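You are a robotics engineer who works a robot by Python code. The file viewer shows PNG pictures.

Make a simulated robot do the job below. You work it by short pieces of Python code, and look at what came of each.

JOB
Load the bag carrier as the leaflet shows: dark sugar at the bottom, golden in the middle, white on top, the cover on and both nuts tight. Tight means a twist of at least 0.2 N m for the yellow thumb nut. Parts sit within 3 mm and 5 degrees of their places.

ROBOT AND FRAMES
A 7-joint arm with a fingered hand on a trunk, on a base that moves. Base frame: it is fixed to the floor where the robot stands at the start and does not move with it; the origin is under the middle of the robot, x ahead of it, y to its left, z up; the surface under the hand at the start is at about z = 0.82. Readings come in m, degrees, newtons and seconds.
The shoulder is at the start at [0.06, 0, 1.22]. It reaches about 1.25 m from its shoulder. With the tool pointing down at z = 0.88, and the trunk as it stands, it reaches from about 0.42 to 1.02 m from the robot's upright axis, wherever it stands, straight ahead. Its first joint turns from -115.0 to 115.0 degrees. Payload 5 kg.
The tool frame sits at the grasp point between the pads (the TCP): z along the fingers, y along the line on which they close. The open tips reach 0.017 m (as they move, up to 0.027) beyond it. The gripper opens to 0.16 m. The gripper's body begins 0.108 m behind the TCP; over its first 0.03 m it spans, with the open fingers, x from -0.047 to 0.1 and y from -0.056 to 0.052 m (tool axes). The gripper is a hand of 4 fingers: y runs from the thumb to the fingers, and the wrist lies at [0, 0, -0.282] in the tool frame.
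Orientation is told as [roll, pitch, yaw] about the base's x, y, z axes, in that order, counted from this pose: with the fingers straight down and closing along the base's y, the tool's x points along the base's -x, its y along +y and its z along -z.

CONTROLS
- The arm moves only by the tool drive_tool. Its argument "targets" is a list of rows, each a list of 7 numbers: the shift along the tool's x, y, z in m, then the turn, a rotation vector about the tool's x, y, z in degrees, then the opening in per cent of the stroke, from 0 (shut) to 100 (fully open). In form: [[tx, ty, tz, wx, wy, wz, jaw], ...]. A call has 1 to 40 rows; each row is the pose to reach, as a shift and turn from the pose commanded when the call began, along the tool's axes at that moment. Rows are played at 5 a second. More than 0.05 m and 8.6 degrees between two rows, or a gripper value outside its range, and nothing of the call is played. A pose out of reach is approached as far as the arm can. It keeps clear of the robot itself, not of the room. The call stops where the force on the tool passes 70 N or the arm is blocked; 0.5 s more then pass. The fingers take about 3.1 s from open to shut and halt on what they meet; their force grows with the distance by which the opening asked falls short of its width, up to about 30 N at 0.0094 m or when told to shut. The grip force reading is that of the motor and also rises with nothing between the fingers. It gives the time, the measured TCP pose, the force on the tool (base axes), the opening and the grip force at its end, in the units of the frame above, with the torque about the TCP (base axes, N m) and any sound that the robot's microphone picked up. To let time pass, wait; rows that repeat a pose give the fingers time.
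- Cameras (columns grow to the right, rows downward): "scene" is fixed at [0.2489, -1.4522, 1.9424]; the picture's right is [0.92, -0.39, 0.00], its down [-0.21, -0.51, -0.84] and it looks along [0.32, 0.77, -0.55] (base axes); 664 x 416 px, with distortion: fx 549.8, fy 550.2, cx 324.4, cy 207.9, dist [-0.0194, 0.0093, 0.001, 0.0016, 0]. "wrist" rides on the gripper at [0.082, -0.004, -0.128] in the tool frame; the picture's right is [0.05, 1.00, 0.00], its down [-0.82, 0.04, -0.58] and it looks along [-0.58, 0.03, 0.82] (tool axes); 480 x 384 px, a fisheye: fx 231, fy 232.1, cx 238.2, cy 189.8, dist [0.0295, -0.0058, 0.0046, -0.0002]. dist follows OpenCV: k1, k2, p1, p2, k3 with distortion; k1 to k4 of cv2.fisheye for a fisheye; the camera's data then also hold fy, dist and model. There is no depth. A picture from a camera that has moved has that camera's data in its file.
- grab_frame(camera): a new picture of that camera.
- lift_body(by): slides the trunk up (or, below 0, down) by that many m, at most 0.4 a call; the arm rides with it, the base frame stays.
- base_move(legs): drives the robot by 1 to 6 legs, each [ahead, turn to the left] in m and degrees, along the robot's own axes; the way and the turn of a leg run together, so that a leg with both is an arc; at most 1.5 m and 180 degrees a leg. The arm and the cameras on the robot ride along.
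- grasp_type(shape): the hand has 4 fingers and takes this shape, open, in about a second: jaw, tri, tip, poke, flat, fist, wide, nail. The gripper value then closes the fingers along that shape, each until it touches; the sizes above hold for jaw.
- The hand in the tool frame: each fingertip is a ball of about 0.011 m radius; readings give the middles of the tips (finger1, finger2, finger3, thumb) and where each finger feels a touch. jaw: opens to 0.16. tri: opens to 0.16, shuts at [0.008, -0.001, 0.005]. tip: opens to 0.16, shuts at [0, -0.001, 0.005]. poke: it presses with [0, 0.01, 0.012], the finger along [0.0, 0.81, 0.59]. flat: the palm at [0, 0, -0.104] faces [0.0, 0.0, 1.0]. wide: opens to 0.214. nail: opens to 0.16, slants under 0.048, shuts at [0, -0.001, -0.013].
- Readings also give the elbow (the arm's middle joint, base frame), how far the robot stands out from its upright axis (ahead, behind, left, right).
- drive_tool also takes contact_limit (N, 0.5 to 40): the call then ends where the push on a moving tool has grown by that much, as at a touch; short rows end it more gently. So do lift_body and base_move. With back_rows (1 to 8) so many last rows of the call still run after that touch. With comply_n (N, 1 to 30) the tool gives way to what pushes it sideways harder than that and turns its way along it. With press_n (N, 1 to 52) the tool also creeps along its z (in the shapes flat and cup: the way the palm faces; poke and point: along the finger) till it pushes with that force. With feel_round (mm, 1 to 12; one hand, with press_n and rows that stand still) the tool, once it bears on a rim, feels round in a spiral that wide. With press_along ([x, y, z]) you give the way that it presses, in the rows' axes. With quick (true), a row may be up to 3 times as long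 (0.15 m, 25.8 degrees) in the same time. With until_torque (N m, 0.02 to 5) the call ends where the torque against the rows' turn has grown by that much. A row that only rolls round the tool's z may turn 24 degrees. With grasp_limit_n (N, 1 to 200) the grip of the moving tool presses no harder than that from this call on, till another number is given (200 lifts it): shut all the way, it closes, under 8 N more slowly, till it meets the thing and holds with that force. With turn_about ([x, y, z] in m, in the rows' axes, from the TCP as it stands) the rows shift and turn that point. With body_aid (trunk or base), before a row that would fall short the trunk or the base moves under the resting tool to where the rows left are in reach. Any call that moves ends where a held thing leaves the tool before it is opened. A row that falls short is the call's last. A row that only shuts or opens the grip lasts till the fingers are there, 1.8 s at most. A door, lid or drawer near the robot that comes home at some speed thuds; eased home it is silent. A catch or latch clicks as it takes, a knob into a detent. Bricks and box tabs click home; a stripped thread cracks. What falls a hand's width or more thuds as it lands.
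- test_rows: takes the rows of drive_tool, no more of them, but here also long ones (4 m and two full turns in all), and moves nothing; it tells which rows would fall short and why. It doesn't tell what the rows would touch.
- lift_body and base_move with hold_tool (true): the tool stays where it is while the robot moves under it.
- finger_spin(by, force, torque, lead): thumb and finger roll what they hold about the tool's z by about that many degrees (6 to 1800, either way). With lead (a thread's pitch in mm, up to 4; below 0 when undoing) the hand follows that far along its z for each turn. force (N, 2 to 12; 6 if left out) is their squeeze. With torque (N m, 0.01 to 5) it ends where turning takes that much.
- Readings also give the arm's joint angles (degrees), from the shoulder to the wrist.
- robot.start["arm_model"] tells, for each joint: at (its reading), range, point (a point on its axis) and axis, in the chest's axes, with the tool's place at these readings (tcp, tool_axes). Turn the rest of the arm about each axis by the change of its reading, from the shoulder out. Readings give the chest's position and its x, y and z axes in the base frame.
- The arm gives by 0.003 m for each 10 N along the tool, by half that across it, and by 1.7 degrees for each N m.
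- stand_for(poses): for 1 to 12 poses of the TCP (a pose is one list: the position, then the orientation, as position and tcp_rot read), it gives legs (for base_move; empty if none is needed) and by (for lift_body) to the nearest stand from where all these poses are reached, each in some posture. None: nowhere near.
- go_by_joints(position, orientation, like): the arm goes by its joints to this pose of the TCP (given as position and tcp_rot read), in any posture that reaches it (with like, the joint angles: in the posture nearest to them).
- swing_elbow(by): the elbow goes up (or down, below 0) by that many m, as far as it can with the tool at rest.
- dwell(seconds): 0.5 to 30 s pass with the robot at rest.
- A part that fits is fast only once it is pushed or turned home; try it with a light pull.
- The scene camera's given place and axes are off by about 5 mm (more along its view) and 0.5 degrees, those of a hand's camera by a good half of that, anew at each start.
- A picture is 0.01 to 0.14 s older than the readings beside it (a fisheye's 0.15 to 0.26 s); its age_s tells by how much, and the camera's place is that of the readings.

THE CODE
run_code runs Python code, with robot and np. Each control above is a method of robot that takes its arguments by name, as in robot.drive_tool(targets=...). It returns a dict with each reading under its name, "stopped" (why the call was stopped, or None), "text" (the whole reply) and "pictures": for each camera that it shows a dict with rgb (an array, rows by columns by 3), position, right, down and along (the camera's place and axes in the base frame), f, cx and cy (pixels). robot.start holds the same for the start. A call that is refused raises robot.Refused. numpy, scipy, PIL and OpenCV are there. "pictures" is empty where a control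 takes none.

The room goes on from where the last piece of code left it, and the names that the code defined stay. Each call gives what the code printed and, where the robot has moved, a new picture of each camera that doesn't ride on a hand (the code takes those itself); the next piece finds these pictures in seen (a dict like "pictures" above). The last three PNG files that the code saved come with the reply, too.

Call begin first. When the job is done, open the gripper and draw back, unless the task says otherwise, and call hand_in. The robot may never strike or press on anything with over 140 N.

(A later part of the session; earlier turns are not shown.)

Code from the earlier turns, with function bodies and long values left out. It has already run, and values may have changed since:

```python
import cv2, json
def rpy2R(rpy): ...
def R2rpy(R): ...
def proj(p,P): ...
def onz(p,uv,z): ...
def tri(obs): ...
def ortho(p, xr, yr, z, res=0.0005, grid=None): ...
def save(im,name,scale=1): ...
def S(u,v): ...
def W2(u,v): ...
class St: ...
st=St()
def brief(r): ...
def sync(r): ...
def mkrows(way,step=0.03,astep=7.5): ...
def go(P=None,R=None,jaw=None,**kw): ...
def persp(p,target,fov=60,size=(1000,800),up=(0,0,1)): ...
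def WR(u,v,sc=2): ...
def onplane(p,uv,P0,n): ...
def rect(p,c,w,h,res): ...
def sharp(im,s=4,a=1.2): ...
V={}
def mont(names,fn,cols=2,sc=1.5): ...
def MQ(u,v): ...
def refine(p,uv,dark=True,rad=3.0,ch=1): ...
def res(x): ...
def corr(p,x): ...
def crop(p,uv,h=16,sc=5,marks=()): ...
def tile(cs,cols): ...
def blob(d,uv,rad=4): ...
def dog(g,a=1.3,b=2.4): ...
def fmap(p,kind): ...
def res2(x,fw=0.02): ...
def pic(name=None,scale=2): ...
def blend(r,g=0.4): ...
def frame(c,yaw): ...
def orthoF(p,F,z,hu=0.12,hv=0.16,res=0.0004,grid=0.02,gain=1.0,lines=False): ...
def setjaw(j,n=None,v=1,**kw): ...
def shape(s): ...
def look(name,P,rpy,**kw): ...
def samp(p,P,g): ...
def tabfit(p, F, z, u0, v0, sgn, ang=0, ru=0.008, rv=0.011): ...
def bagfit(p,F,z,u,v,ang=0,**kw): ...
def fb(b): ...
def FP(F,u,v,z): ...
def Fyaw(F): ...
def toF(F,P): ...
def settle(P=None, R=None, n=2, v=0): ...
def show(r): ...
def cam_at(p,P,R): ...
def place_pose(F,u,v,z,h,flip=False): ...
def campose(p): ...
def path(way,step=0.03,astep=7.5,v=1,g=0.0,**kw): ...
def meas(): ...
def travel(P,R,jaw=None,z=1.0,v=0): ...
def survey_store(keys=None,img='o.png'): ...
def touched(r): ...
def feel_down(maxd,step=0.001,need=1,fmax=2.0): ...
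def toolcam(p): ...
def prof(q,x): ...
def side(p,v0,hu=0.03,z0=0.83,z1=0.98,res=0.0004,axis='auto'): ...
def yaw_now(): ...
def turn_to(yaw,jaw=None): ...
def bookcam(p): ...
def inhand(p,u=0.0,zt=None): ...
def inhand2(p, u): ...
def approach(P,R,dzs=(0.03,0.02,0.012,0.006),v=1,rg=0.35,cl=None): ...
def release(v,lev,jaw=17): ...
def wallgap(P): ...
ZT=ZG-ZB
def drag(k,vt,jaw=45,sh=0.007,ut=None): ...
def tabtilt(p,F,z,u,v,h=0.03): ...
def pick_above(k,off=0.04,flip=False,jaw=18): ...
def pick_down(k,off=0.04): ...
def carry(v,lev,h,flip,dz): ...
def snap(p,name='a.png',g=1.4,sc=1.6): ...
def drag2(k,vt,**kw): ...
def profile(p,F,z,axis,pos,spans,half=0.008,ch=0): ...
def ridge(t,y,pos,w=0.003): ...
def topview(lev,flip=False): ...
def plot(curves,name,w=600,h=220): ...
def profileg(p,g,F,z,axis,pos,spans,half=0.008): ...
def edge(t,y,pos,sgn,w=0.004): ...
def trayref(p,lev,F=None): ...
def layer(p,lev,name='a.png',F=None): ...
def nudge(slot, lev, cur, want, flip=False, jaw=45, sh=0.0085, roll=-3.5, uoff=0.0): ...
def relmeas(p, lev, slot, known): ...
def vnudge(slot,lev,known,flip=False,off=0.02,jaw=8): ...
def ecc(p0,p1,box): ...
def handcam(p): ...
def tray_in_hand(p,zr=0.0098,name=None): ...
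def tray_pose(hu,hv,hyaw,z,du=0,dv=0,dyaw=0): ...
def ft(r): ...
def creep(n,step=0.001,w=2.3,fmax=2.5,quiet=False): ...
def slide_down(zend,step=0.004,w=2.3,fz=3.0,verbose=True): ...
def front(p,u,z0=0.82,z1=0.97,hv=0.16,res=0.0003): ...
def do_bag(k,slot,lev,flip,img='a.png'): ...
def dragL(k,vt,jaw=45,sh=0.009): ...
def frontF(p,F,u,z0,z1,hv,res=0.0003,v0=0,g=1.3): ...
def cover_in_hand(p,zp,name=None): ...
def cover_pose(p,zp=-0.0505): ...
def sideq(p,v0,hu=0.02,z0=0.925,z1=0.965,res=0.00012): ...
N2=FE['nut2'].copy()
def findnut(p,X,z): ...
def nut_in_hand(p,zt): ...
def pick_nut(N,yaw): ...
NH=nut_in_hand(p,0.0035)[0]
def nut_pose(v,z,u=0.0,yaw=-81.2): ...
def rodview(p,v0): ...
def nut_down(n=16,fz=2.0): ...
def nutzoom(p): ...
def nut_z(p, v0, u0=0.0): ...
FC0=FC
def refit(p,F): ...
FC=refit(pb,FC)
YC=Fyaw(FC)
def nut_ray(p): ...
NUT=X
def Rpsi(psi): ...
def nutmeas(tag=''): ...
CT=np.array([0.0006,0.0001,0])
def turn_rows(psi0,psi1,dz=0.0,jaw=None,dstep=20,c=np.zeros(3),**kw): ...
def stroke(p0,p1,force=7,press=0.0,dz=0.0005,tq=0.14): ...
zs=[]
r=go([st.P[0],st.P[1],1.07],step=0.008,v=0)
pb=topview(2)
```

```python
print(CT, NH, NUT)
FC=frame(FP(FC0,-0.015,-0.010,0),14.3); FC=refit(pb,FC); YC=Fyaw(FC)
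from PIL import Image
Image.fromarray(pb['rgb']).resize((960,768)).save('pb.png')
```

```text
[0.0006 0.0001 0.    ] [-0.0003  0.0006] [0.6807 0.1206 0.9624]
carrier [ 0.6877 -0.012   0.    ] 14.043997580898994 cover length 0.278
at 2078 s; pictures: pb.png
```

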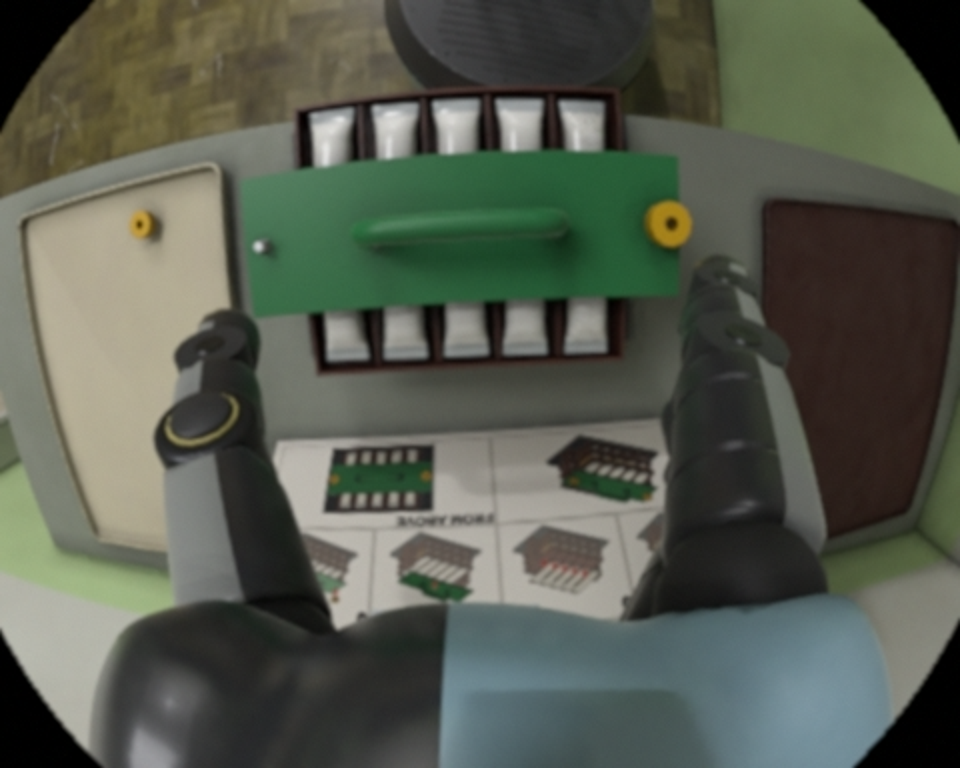

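```python
NUT=FP(FC,0,0.124,0.958);print(NUT)
go([st.P[0],st.P[1],1.06],rpy2R([0,0,YC]),v=0)
shape('tip');setjaw(24,v=0)
go([NUT[0],NUT[1],1.06],Rpsi(0),v=0)
p=approach([NUT[0],NUT[1],0.985],Rpsi(0),dzs=(0.04,0.015,0.005),cl=3)
Pm,Rm,p,r=meas();a=nut_ray(p);print(a[1] if a else None, onz(a[0],[a[1]],0.958) if a else None)
pa=p
r,psi=turn_rows(0,-130,dstep=20,contact_limit=4);print(psi,r['stopped'])
Pm,Rm,p,r=meas();b=nut_ray(p);print(b[1] if b else None, onz(b[0],[b[1]],0.958) if b else None)
save(np.hstack([pa['rgb'][::-1,::-1],p['rgb'][::-1,::-1]]),'a.png',1.4)
print(r['joints'] if 'joints' in r else r['text'])
```

```text
[0.6576 0.1083 0.958 ]
  err [ 2.1  0.3 -0.3] [-0.07 -0.09 -0.04]
  err [0.1 1.2 0.4] [-0.08 -0.05 -0.06]
  err [0.2 0.1 0.3] [-0.09 -0.07 -0.01]
[236.5869 153.8118] [[0.6559 0.1082 0.958 ]]
-130.0 None
[237.5386 160.2193] [[0.6571 0.1042 0.958 ]]
time_s: 2093.9
position: [0.6567, 0.1092, 0.9901]
tcp_rot: [-0.3, 0.1, -115.9]
wrist_force: [0.2, -0.6, -0.8]
mean force: [-0.38, -0.34, 0.02]
wrist_torque: [-0.01, -0.01, 0.02]
grip_width: 0.0394
finger_force: 0.1
shape: tip
fingertips: [[0.0295, 0.1232, -0.0129], [0.0006, 0.0292, 0.0066], [-0.0294, 0.1248, -0.0144], [-0.0002, -0.0319, 0.0037]]
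joint angles: [-21.4, 24.8, -9.7, 128.7, 9.3, 27.3, 30.0]
elbow: [0.4112, 0.0816, 1.665]
trunk travel left (down, up): [-0.582, 0.408]
robot x, y, heading: [0.1169, 0.0016, -0.2]
stands out: [0.681, 0.31, 0.35, 0.35]
chest position: [0.117, 0.0006, 1.228]
chest axes: [[1.0, -0.0042, 0.0], [0.0042, 1.0, 0.0], [0.0, 0.0, 1.0]]
at 2094 s; pictures: scene, a.png
```

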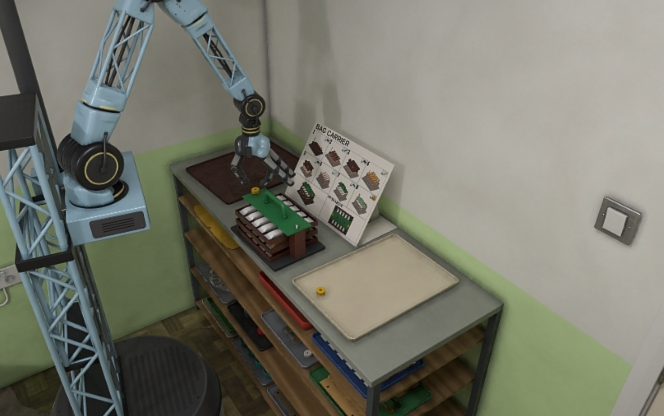

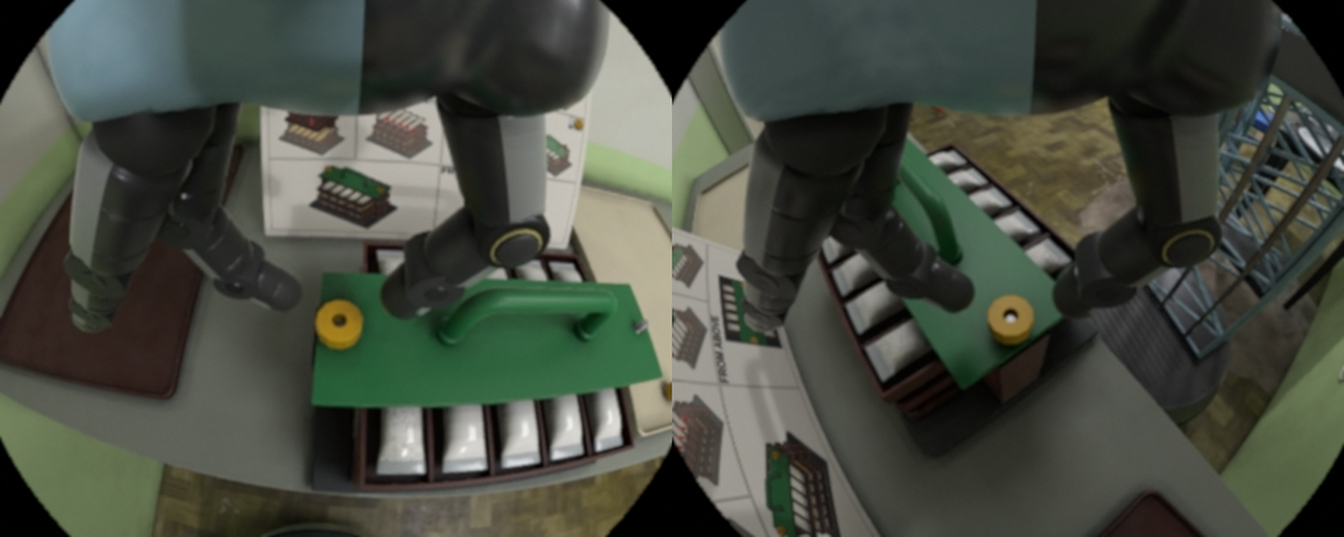

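```python
def nutsil(q,X0):
    f=q['rgb'].astype(float);y=(f[:,:,0]-f[:,:,2])/(f.sum(2)+40)*3;y=y*(f[:,:,0]>f[:,:,1]*0.95)
    c=proj(q,np.array(X0)-[0,0,0.006])[0];u,v=int(c[0]),int(c[1]);k=45
    w=f[v-k:v+k,u-k:u+k];w=cv2.resize(w,None,fx=4,fy=4,interpolation=cv2.INTER_CUBIC)
    m=((w[:,:,0]-w[:,:,2]>38)&(w[:,:,0]>w[:,:,1]*1.0)).astype(np.uint8)
    n,lab,stt,cen=cv2.connectedComponentsWithStats(m)
    if n<2: return None
    i=1+stt[1:,4].argmax();pts=np.argwhere(lab==i)[:,::-1].astype(np.float32)
    h=cv2.convexHull(pts);M=cv2.moments(h)
    return np.array([(M['m10']/M['m00']+0.5)/4-0.5+u-k,(M['m01']/M['m00']+0.5)/4-0.5+v-k]),M['m00']/16
def nutmodel(q,X,h=0.016):
    a=np.radians(np.arange(0,360,15));P=np.array([[X[0]+0.013*np.cos(t),X[1]+0.013*np.sin(t),X[2]-d] for t in a for d in (0,h)])
    M=cv2.moments(cv2.convexHull(proj(q,P).astype(np.float32)));return np.array([M['m10']/M['m00'],M['m01']/M['m00']]),M['m00']
from scipy.optimize import least_squares
def nutfit(qs,X0,z=None):
    obs=[nutsil(q,X0) for q in qs]
    def res(x):
        X=np.array([x[0]*1e-3,x[1]*1e-3,z if z else x[2]*1e-3]);return np.concatenate([nutmodel(q,X)[0]-o[0] for q,o in zip(qs,obs)])
    s=least_squares(res,np.array(X0[:2 if z else 3])*1e3,diff_step=1e-4);X=np.array([s.x[0]*1e-3,s.x[1]*1e-3,z if z else s.x[2]*1e-3])
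    return X,s.fun.round(1),[round(o[1]/nutmodel(q,X)[1],2) for q,o in zip(qs,obs)]
print(nutfit([a[0],b[0]],NUT));print(nutfit([a[0]],NUT,0.958),nutfit([b[0]],NUT,0.958))
print(st.P)
```

```text
(array([0.6571, 0.1079, 0.9614]), array([-1.7,  0.9, -1.7, -0.9]), [0.99, 0.93])
(array([0.6575, 0.1095, 0.958 ]), array([-0.,  0.]), [1.02]) (array([0.6573, 0.105 , 0.958 ]), array([0., 0.]), [0.97])
[0.6577 0.1084 0.9901]
at 2094 s; pictures: none, as the robot has not moved
```

```python
def Fxy(r): return np.array(r['mean force'][:2])
def lower(z,cl=3):
    r=go([st.P[0],st.P[1],z],v=0,step=0.003,contact_limit=cl)
    if r['stopped']: print('  LOWER',r['stopped'][:80],ft(r));go(st.P+[0,0,0.002],v=0)
    return r
def nutcheck(tag=''):
    r=robot.dwell(seconds=0.5);st.last=r;p=pic();q=bookcam(p)
    X,res,ar=nutfit([q],[st.P[0],st.P[1],ZT],ZT);d=st.R.T@(X-st.P)
    print('  %s nut in tool xy'%tag,(d[:2]*1e3).round(1),'area',ar,ft(r),touched(r));return p,q,X
def stroke2(p0,p1,zg,force=8,tq=0.15,dz=0.0005,dstep=14,lift=0.008):
    lower(zg)
    r=setjaw(0,5,v=0,grasp_limit_n=force);r=robot.dwell(seconds=0.6);t=touched(r);tips=np.array(r['fingertips'])
    print('  gripped',ft(r),'w',r['grip_width'],t,'tips y',tips[1,1],tips[3,1],r['touch'])
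    ok=len(t)>=2 and np.linalg.norm(Fxy(r))<2.5 and 0.02<r['grip_width']<0.03;s=None;psi=p0
    if ok:
        r,psi=turn_rows(p0,p1,dz=dz,dstep=dstep,c=CT,until_torque=tq);s=r['stopped']
        r=robot.dwell(seconds=0.6);print('  turned to %.0f'%psi,ft(r),'w',r['grip_width'],touched(r),s or '')
    else: print('  BAD GRIP')
    setjaw(23,4,v=0)
    go([st.P[0],st.P[1],zg+lift],v=0,step=0.004)
    return ok,s,psi
def back(psi,p0,xy,z):
    r,ps=turn_rows(psi,p0,dstep=20,contact_limit=4)
    if r['stopped']: print(r['stopped']);raise RuntimeError('back')
    go([xy[0],xy[1],z],Rpsi(p0),v=0)
ZT=0.9595;NX=np.array([0.657,0.1078])
back(-130,30,NX,0.985)
p=approach([NX[0],NX[1],0.970],Rpsi(30),dzs=(0.008,0.003),cl=3)
p0_,q0,X=nutcheck('before');print(X,st.P)
```

```text
err [0.1 0.7 0.4] [-0.03  0.04  0.03]
  err [-0.4 -0.5  0. ] [-0.06  0.06  0.04]
  before nut in tool xy [-2.4  1.2] area [1.01] z 0.9732 F(u,v,z) [ 0.1  0.2 -0. ] T(u,v,z) [-0.01  0.   -0.03] []
[0.6577 0.11   0.9595] [0.6568 0.1075 0.973 ]
at 2100 s; pictures: scene
```

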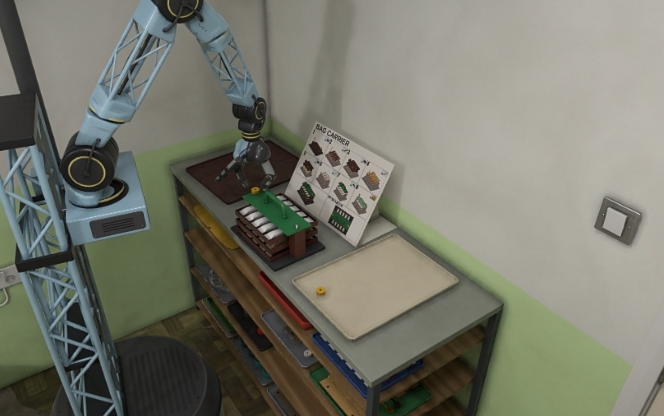

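```python
ok,s,psi=stroke2(30,-130,0.963)
p1_,q1,X=nutcheck('after');print(X,st.P)
print(nutfit([q0,q1],[NX[0],NX[1],ZT]))
save(np.hstack([crop({'rgb':np.ascontiguousarray(x['rgb'][::-1,::-1])},(243.,212.),70,4) for x in (p0_,p1_)]),'a.png')
```

```text
gripped z 0.9622 F(u,v,z) [ 0.2 -0.1 -0.3] T(u,v,z) [ 0.03 -0.01 -0.04] w 0.0225 [1, 3] tips y 0.0221 -0.0226 [None, [0.0006, 0.0147, 0.0064], None, [-0.0008, -0.0133, 0.0036]]
  turned to -130 z 0.9615 F(u,v,z) [1.5 2.4 0.1] T(u,v,z) [ 0.   -0.02  0.06] w 0.0225 [1, 3] 
  after nut in tool xy [-0.6 -1.1] area [0.97] z 0.9700 F(u,v,z) [0.1 0.1 0.1] T(u,v,z) [-0.05  0.02  0.  ] []
[0.6547 0.1066 0.9595] [0.6559 0.1067 0.971 ]
(array([0.6558, 0.1085, 0.9636]), array([ 0.3, -0.1,  0.3,  0.1]), [0.96, 0.92])
at 2110 s; pictures: scene, a.png
```

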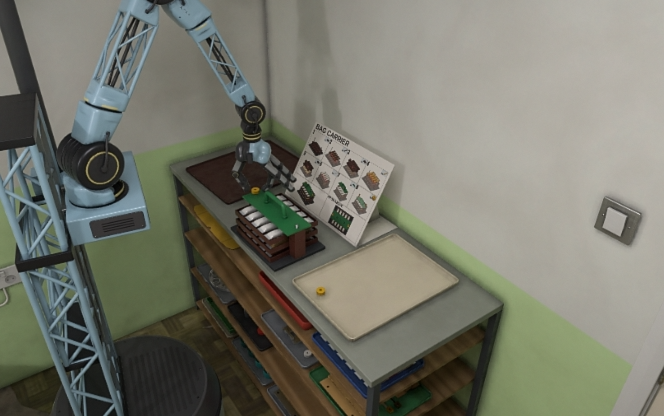

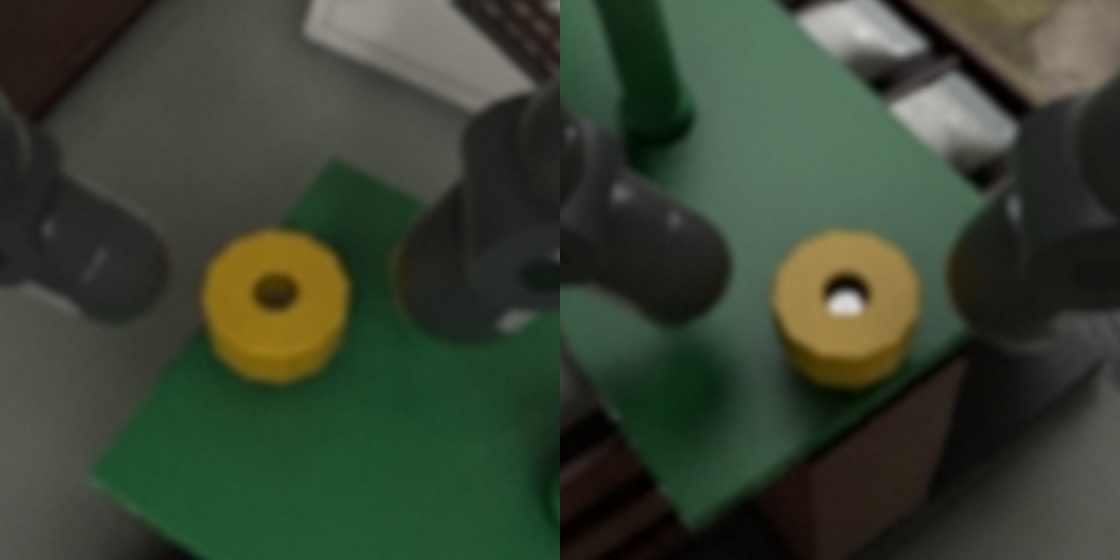

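```python
print(tri([(q0,np.array([[237,168.5]])),(q1,np.array([[234,167.]]))]))
print(tri([(a[0],np.array([a[1]])),(b[0],np.array([[479-(1011-672)/1.4+0.15,383-316/1.4+0.15]]))]))
for nm,q in (('q0',q0),('q1',q1)):
    print(nm,q['position'])
ims=[orthoF(q,frame(FP(FC,0,0.124,0),YC),0.9395,0.06,0.06,res=0.0002,grid=0.01) for q in (q0,q1)]
ims2=[orthoF(q,frame(FP(FC,0,0.124,0),YC),0.958,0.06,0.06,res=0.0002,grid=0.01) for q in (q0,q1)]
save(np.vstack([np.hstack(ims),np.hstack(ims2)]),'a.png')
```

```text
(array([0.656 , 0.1087, 0.9605]), [array([[ 0.7, -0.1]]), array([[0.7, 0.2]])])
(array([0.657 , 0.1075, 0.9576]), [array([[-1.3,  0.6]]), array([[-1.2, -0.7]])])
q0 [0.5971 0.0477 1.1068]
q1 [0.6916 0.1833 1.1047]
at 2110 s; pictures: a.png
```

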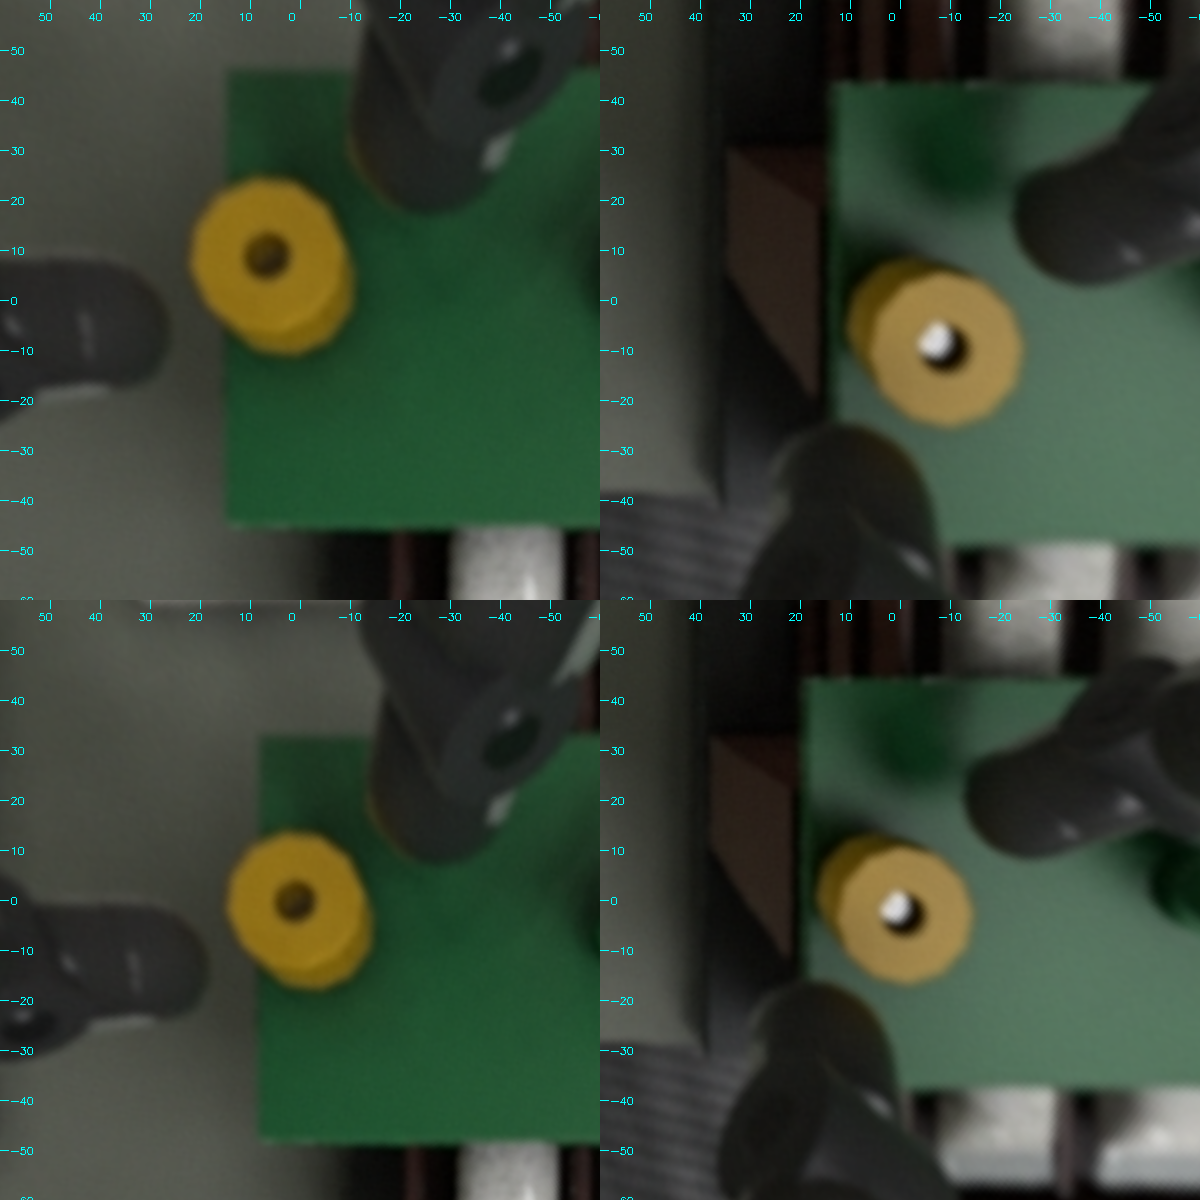

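```python
def relieve(r,k=0.0003,th=0.7):
    F=Fxy(r)
    if np.linalg.norm(F)>th: d=np.clip(F*k,-0.0008,0.0008);go(st.P+[d[0],d[1],0],v=0)
def stroke3(p0,p1,zg,force=8,tq=0.15,dz=0.0005,dstep=14,lift=0.008,nseg=3):
    lower(zg)
    r=setjaw(0,5,v=0,grasp_limit_n=force);r=robot.dwell(seconds=0.6);t=touched(r);tips=np.array(r['fingertips'])
    print('  gripped',ft(r),'w',r['grip_width'],t,'tips y',tips[1,1],tips[3,1],[x[0] for x in r['touch'] if x])
    ok=len(t)>=2 and np.linalg.norm(Fxy(r))<2.5 and 0.018<r['grip_width']<0.03;s=None;psi=p0;P0=st.P.copy()
    if ok:
        for pe in np.linspace(p0,p1,nseg+1)[1:]:
            relieve(r)
            r,psi=turn_rows(psi,pe,dz=dz/nseg,dstep=dstep,until_torque=tq);s=r['stopped']
            r=robot.dwell(seconds=0.6);print('   at %.0f'%psi,ft(r),'w',r['grip_width'],touched(r),((st.P-P0)*1e3).round(1),s or '')
            if s or abs(r['wrist_torque'][2])>tq or np.linalg.norm(Fxy(r))>3.5: s=s or 'torque/force';break
    else: print('  BAD GRIP')
    setjaw(23,4,v=0)
    go([st.P[0],st.P[1],zg+lift],v=0,step=0.004)
    return ok,s,psi
NX=np.array([0.6563,0.1078])
back(psi,30,NX,0.971)
p0_,q0,X=nutcheck('before')
ok,s,psi=stroke3(30,-130,0.963)
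p1_,q1,X=nutcheck('after')
save(np.hstack([crop({'rgb':np.ascontiguousarray(x['rgb'][::-1,::-1])},(243.,212.),70,4) for x in (p0_,p1_)]),'a.png')
```

```text
before nut in tool xy [-2.6  0.9] area [1.02] z 0.9695 F(u,v,z) [ 0.2 -0.1  0.3] T(u,v,z) [-0.   -0.01  0.01] []
  gripped z 0.9625 F(u,v,z) [-0.6 -1.2  0.2] T(u,v,z) [ 0.01  0.02 -0.04] w 0.0222 [1, 3] tips y 0.0216 -0.0228 [-0.0027, -0.0022]
   at -23 z 0.9626 F(u,v,z) [-2.6  1.2  0.8] T(u,v,z) [0.03 0.02 0.04] w 0.0218 [1, 3] [-0.1 -0.4 -0.2] 
   at -77 z 0.9626 F(u,v,z) [1.2 2.9 0. ] T(u,v,z) [ 0.04 -0.02  0.06] w 0.0218 [1, 3] [-0.9 -0.3 -0.3] 
   at -130 z 0.9625 F(u,v,z) [4.1 1.8 0.2] T(u,v,z) [ 0.01 -0.02  0.01] w 0.0223 [1, 3] [-0.8  0.5 -0.5] 
  after nut in tool xy [-0.9  1.6] area [0.94] z 0.9707 F(u,v,z) [ 0.  -0.2 -0.4] T(u,v,z) [-0.01 -0.02 -0.04] []
at 2128 s; pictures: scene, a.png
```

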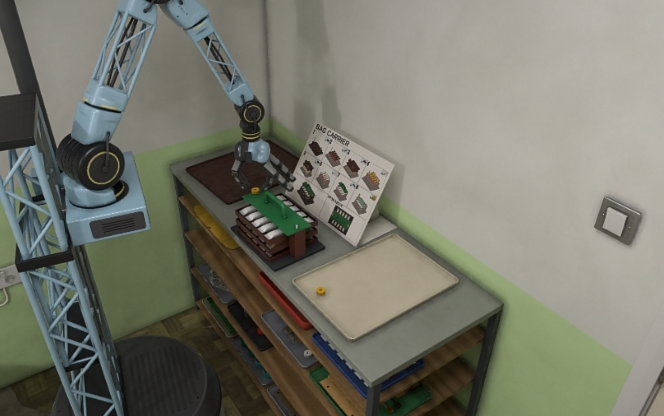

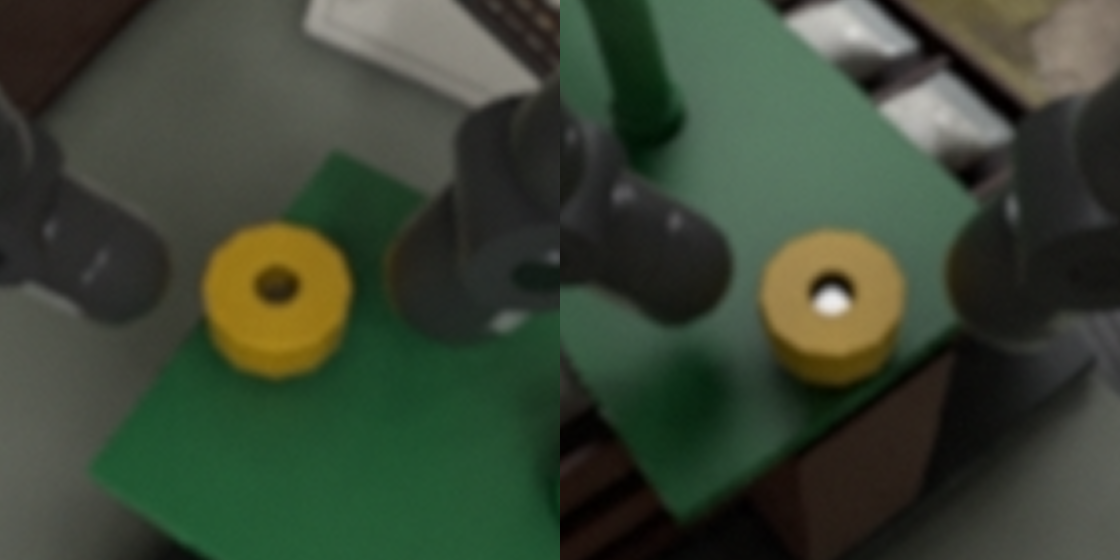

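```python
NX=np.array([0.6572,0.1088])
for i in range(2):
    back(psi,30,NX,0.971)
    p0_,q0,X0=nutcheck('before')
    if np.linalg.norm(X0[:2]-NX)>0.004: print('off');break
    ok,s,psi=stroke3(30,-130,0.963,nseg=4)
    p1_,q1,X1=nutcheck('after');print(' mean',(X0+X1)/2)
    if s or not ok: break
    NX=0.5*NX+0.5*((X0+X1)/2)[:2]
save(np.hstack([crop({'rgb':np.ascontiguousarray(x['rgb'][::-1,::-1])},(243.,212.),70,4) for x in (p0_,p1_)]),'a.png')
```

```text
before nut in tool xy [-1.8  0.4] area [1.02] z 0.9690 F(u,v,z) [ 0.1  0.  -0.2] T(u,v,z) [ 0.01  0.02 -0.03] []
  gripped z 0.9613 F(u,v,z) [ 1.  -0.9 -0. ] T(u,v,z) [-0.   -0.05 -0.01] w 0.0215 [1, 3] tips y 0.0224 -0.0229 [0.0018, 0.0015]
   at -10 z 0.9616 F(u,v,z) [-0.8 -0.9  0.2] T(u,v,z) [ 0.02 -0.    0.03] w 0.0216 [1, 3] [ 0.3 -0.2 -0.1] 
   at -50 z 0.9616 F(u,v,z) [ 0.8  1.5 -1.1] T(u,v,z) [ 0.06 -0.07  0.07] w 0.0207 [1, 3] [ 0.2 -0.5 -0.3] 
   at -90 z 0.9618 F(u,v,z) [-1.1 -0.5 -0.1] T(u,v,z) [ 0.01 -0.04  0.17] w 0.0208 [1, 3] [ 0.3  0.  -0.4] 
  after nut in tool xy [-1.5  2.2] area [0.96] z 0.9696 F(u,v,z) [0.3 0.2 0.5] T(u,v,z) [-0.01  0.    0.01] []
 mean [0.6591 0.1091 0.9595]
at 2144 s; pictures: scene, a.png
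```

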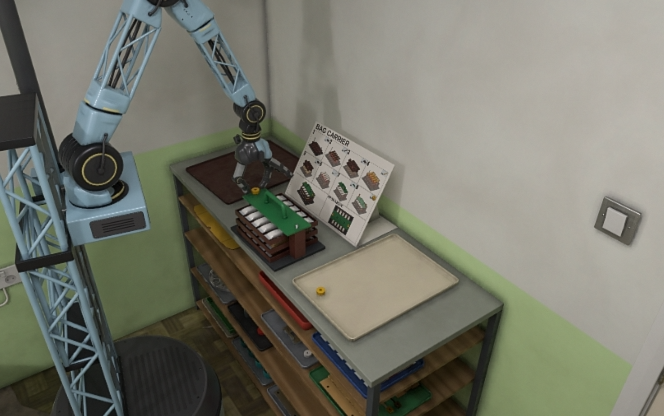

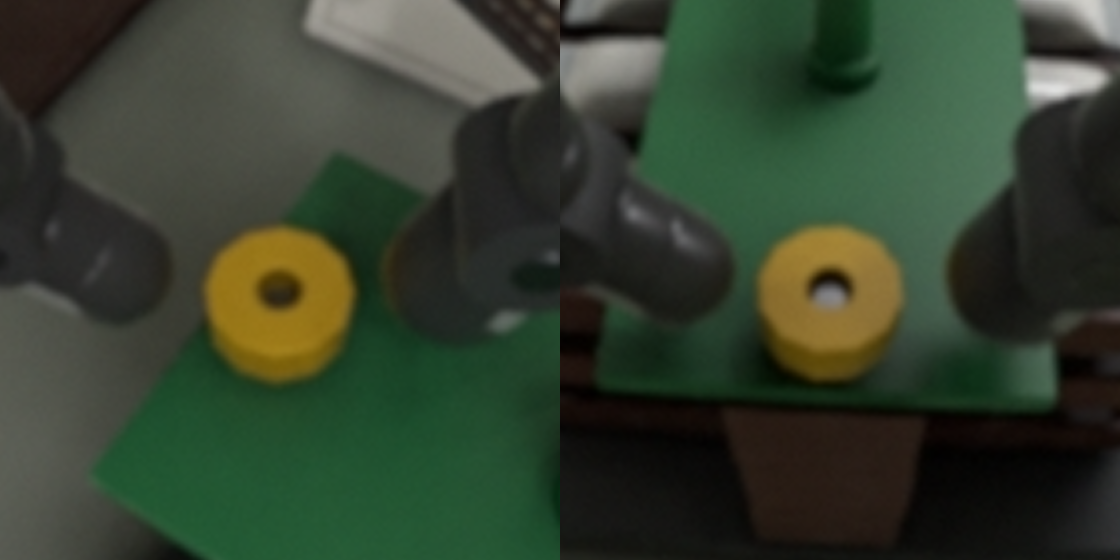

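```python
def tz(n=4):
    rs=[robot.dwell(seconds=0.5) for i in range(n)];st.last=rs[-1]
    return np.mean([r['wrist_torque'][2] for r in rs]),np.mean([r['mean force'] for r in rs],0),rs[-1]
def tighten(p0,p1,zg,force=18,goal=0.31,d=5,lift=0.008):
    lower(zg);T0,F0,r=tz(4);print('  zero %.3f'%T0,F0.round(1),touched(r))
    setjaw(0,5,v=0,grasp_limit_n=7);r=robot.dwell(seconds=0.6);relieve(r)
    r=setjaw(0,5,v=0,grasp_limit_n=force);T,F,r=tz(2);print('  gripped %.3f'%T,ft(r),'w',r['grip_width'],'f',r['finger_force'],r['touch'])
    psi=p0;log=[]
    if len(touched(r))>=2 and np.linalg.norm(F[:2])<3.5 and r['grip_width']>0.016:
        while psi>p1+1e-6:
            relieve(r,th=1.5,k=0.0002)
            r,psi=turn_rows(psi,psi-d,dstep=2.5,until_torque=0.3);s=r['stopped'];snd=r.get('sound')
            T,F,r=tz(3);log.append((psi,T));print('   at %.0f T %.3f'%(psi,T),ft(r),'w',r['grip_width'],[None if t is None else t for t in r['touch'][1::2]],s or '',snd or '')
            if T>goal or s or len(touched(r))<2 or np.linalg.norm(F[:2])>5: break
    return psi,log
back(psi,-45,NX,0.971)
p0_,q0,X0=nutcheck('before')
psi,log=tighten(-45,-110,0.9628)
p1_=pic()
save(np.hstack([crop({'rgb':np.ascontiguousarray(x['rgb'][::-1,::-1])},(243.,212.),70,4) for x in (p0_,p1_)]),'a.png')
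```

```text
before nut in tool xy [-1.7  0.1] area [0.98] z 0.9698 F(u,v,z) [ 0.1 -0.2  0. ] T(u,v,z) [ 0.03 -0.02  0.04] []
  zero 0.007 [ 0.  -0.1  0.1] []
  gripped -0.055 z 0.9617 F(u,v,z) [-0.9 -0.6  0.1] T(u,v,z) [ 0.01  0.01 -0.06] w 0.0204 f 18.7 [None, [0.0011, 0.0137, 0.006], None, [-0.0013, -0.014, 0.0038]]
   at -50 T 0.090 z 0.9618 F(u,v,z) [-0.9 -1.1  0.2] T(u,v,z) [ 0.02 -0.01  0.07] w 0.0202 [[0.0003, 0.0127, 0.006], [-0.001, -0.0146, 0.0045]]  
   at -55 T 0.160 z 0.9616 F(u,v,z) [-0.9 -0.6 -0. ] T(u,v,z) [ 0.05 -0.01  0.15] w 0.0202 [[-0.0001, 0.0129, 0.0063], [-0.0003, -0.0147, 0.0044]]  
   at -60 T 0.180 z 0.9616 F(u,v,z) [-1.2 -1.4  0.5] T(u,v,z) [ 0.03 -0.02  0.17] w 0.0204 [[0.0001, 0.0121, 0.0064], [-0.0004, -0.0135, 0.0027]]  
   at -65 T 0.190 z 0.9616 F(u,v,z) [-0.1 -0.5  0.3] T(u,v,z) [0.02 0.   0.19] w 0.0204 [[0.0003, 0.0138, 0.0051], [0.0, -0.0141, 0.0034]]  
   at -70 T 0.227 z 0.9616 F(u,v,z) [-1.1 -1.2 -0. ] T(u,v,z) [0.01 0.02 0.25] w 0.0204 [[0.0001, 0.0125, 0.0054], [-0.0001, -0.0136, 0.004]]  
   at -75 T 0.240 z 0.9615 F(u,v,z) [-0.3 -0.9 -0.1] T(u,v,z) [ 0.   -0.02  0.25] w 0.0204 [[0.0001, 0.0125, 0.0064], [0.0013, -0.0134, 0.0044]]  
   at -80 T 0.237 z 0.9617 F(u,v,z) [-1.  -1.1 -0.3] T(u,v,z) [0.01 0.01 0.22] w 0.0204 [[-0.0013, 0.0133, 0.0062], [0.0006, -0.013, 0.0033]]  
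   at -85 T 0.253 z 0.9616 F(u,v,z) [-0.5 -1.   0. ] T(u,v,z) [0.   0.   0.25] w 0.0204 [[-0.0009, 0.0133, 0.0058], [0.0011, -0.0143, 0.004]]  
   at -90 T 0.273 z 0.9617 F(u,v,z) [-1.  -1.3  0.4] T(u,v,z) [ 0.01 -0.02  0.29] w 0.0202 [[-0.0012, 0.0138, 0.0056], [0.0007, -0.0142, 0.0043]]  
   at -95 T 0.270 z 0.9611 F(u,v,z) [ 2.2 -1.4  0.2] T(u,v,z) [ 0.01 -0.05  0.28] w 0.0196 [[-0.0009, 0.0128, 0.0063], [0.0004, -0.0138, 0.0052]]  
   at -100 T 0.303 z 0.9614 F(u,v,z) [-0.3 -0.4  0.3] T(u,v,z) [ 0.02 -0.05  0.29] w 0.0196 [[-0.0008, 0.0122, 0.0063], [0.0011, -0.0126, 0.005]]  
   at -105 T 0.297 z 0.9612 F(u,v,z) [-0.4  0.5  0.5] T(u,v,z) [ 0.01 -0.05  0.28] w 0.0196 [[-0.0004, 0.0126, 0.0056], [0.0012, -0.0128, 0.0048]]  
   at -110 T 0.357 z 0.9609 F(u,v,z) [1.6 2.4 2.6] T(u,v,z) [-0.   -0.08  0.33] w 0.0196 [[-0.0014, 0.0129, 0.0062], [0.0013, -0.0125, 0.0045]]
at 2184 s; pictures: scene, a.png
```

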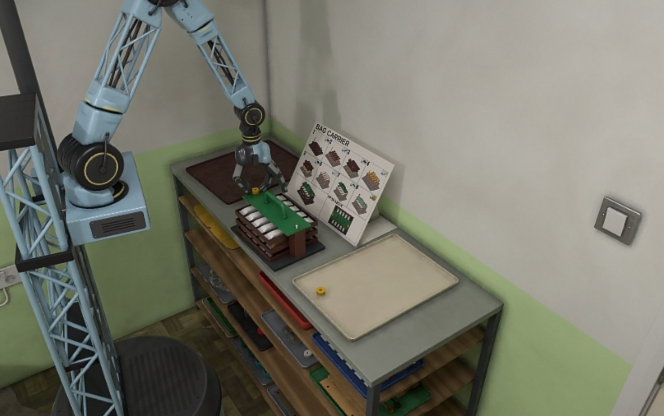

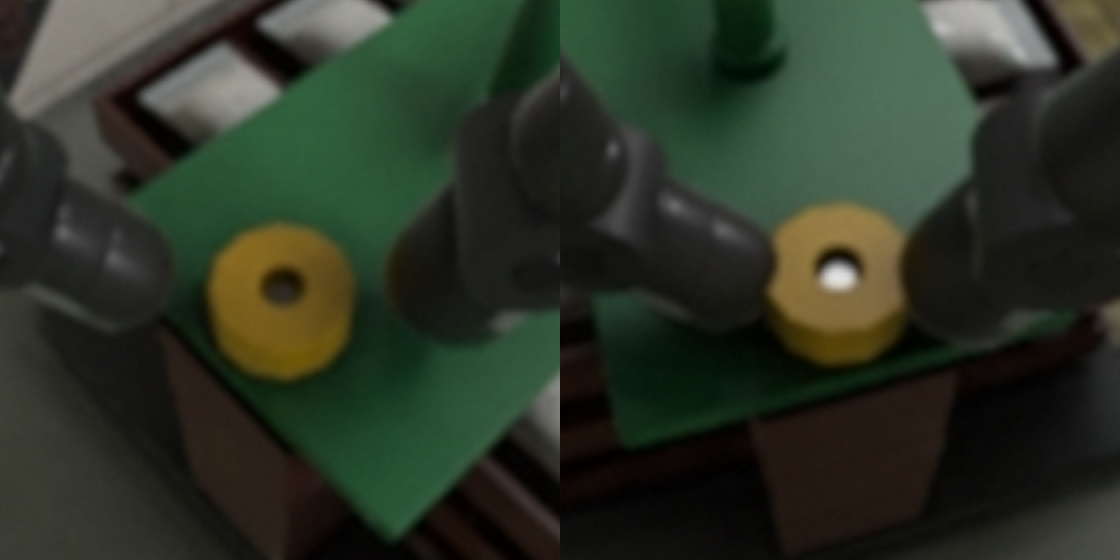

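```python
setjaw(24,5,v=0);r=robot.dwell(seconds=0.5);print(ft(r),touched(r))
go([st.P[0],st.P[1],0.98],v=0,step=0.004)
go([st.P[0],st.P[1],1.06],v=0)
r=go(None,rpy2R([0,0,-90]),v=0)
print(N2)
r=travel([N2[0],N2[1],1.06],rpy2R([0,0,-90]),z=1.06)
Pm,Rm,p,r=meas();snap(p);print(r['joint angles'],Pm)
```

```text
z 0.9608 F(u,v,z) [-0.2 -0.1 -0.1] T(u,v,z) [0.02 0.   0.  ] []
[ 0.7191 -0.3215  0.8389]
[16.9, 30.1, -17.3, 107.2, 12.1, 44.6, -41.0] [ 0.7181 -0.3214  1.0571]
at 2193 s; pictures: scene, a.png
```

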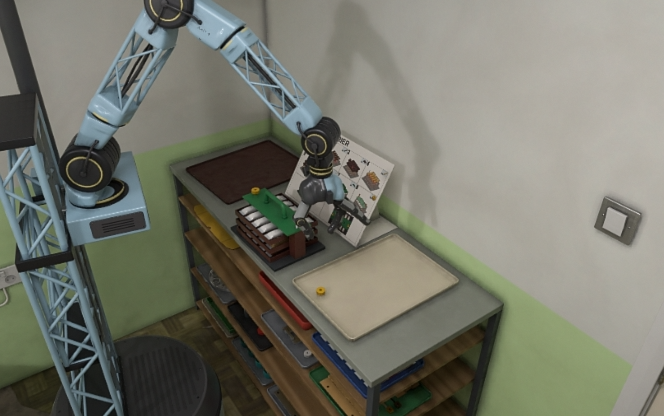

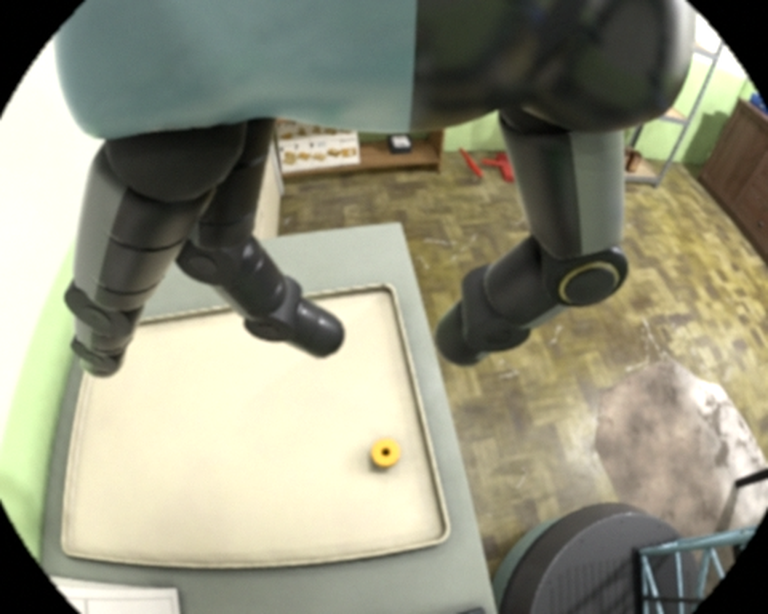

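```python
Rn=rpy2R([0,0,-90])
p=approach([N2[0],N2[1],0.885],Rn,dzs=(0.06,0.03,0.01),cl=4)
X,s=findnut(p,N2,0.8395);print(X,s)
p,ztn=pick_nut(X,-90)
NH=nut_in_hand(p,0.0035)[0];print(NH)
save(nutzoom(p),'a.png')
```

```text
err [-0.6 -0.9 -1.4] [-0.12  0.22  0.08]
  err [1.2 0.8 0.2] [-0.08  0.19  0.06]
  err [-0.6  1.4  0.9] [-0.08  0.17  0.06]
[ 0.7194 -0.3218  0.8395] 51.14459792450583
[ 0.7189 -0.3221  0.8395] 44.072753697356674
[ 0.7213 -0.3228  0.8395] 37.531327844690125
   [0.7217, -0.3215, 0.8483] w 0.0353 f 0.0 F [-0.5, -0.2, -0.2] touch None 
   [0.7223, -0.3219, 0.8423] w 0.0349 f 0.0 F [0.15, 0.37, 2.48] touch [None, None, None, [0.0009, -0.0332, 0.0191]] 
   [0.7222, -0.3227, 0.8429] w 0.0236 f 7.2 F [-0.63, -0.06, 2.48] touch [None, [0.0006, 0.0129, 0.0061], None, [-0.0006, -0.0159, 0.0074]] 
[[0.0302, 0.0997, 0.0021], [0.0008, 0.0209, 0.0055], [-0.0298, 0.1028, 0.0007], [-0.0006, -0.0242, 0.004]]
   [0.722, -0.3242, 0.8816] w 0.0232 f 7.2 F [0.0, 0.01, -0.19] touch [None, [0.0, 0.0127, 0.0061], None, [-0.0007, -0.0139, 0.0036]] 
zt 0.0031999999999997586 (array([0.    , 0.0003]), np.float64(34.66096772533784)) (array([0.0001, 0.0005]), np.float64(43.39408730564978))
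[-0.0001  0.0005]
at 2218 s; pictures: scene, a.png
```

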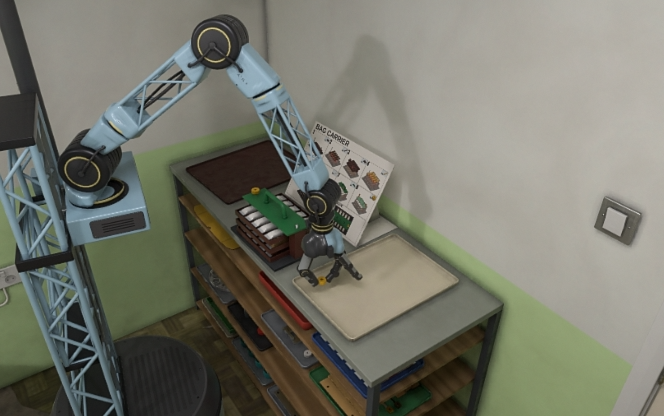

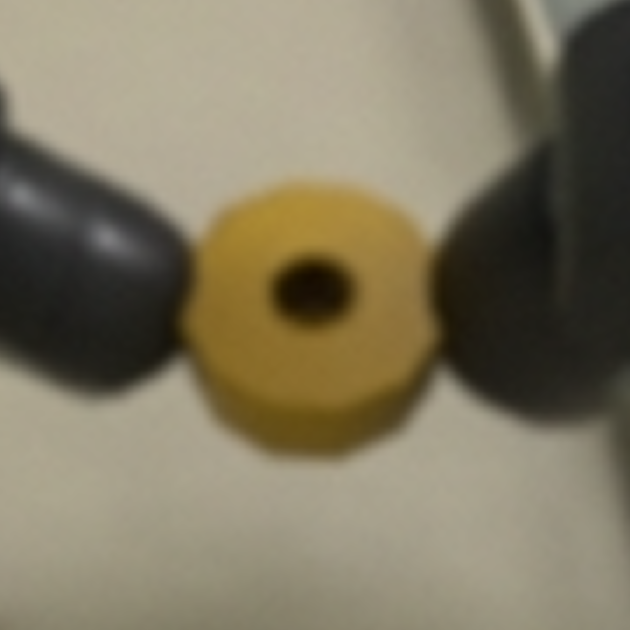

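```python
go([st.P[0],st.P[1],1.05],v=0,step=0.02)
P,R=nut_pose(-0.124,1.005,yaw=YC-180)
turn_to(YC-135)
go([P[0],P[1],1.05],R,v=0,step=0.025,astep=8);print(st.last['joint angles'],st.last['stopped'])
p=approach(P,R,dzs=(0.03,0.015,0.005,0.0),cl=4);Pm,Rm,pA,r=meas();qA=bookcam(pA);imA=rodview(pA,-0.124)
r,psi=turn_rows(-180,-60,dstep=15,contact_limit=4)
p=approach(nut_pose(-0.124,1.005,yaw=YC-60)[0],Rpsi(-60),dzs=(0.002,0.0,0.0));Pm,Rm,pB,r=meas();qB=bookcam(pB);imB=rodview(pB,-0.124);print(r['joint angles'],r['grip_width'])
save(np.hstack([imA,imB]),'a.png');save(np.hstack([pA['rgb'][::-1,::-1],pB['rgb'][::-1,::-1]]),'b.png',1.4)
print(nut_in_hand(pB,0.0035))
```

```text
[-15.5, 27.5, -35.2, 118.5, 23.9, 41.3, 40.9] None
  err [-2.3 -1.   0. ] [ 0.02 -0.1  -0.14]
  err [2.1 1.  0.6] [ 0.05 -0.09 -0.14]
  err [ 1.2 -1.4  0.6] [ 0.02 -0.07 -0.15]
  err [-0.4  0.8 -0.1] [ 0.02 -0.06 -0.15]
  err [ 1.5 -0.9 -0.5] [0.11 0.01 0.17]
  err [-2.2  1.1 -0.3] [ 0.08 -0.08  0.15]
  err [ 0.3  1.  -0.8] [ 0.14 -0.02  0.14]
[12.3, 27.5, -1.4, 119.5, 1.3, 33.0, -59.1] 0.022
(array([0.0005, 0.0008]), np.float64(38.75499130739455))
at 2235 s; pictures: scene, a.png, b.png
```

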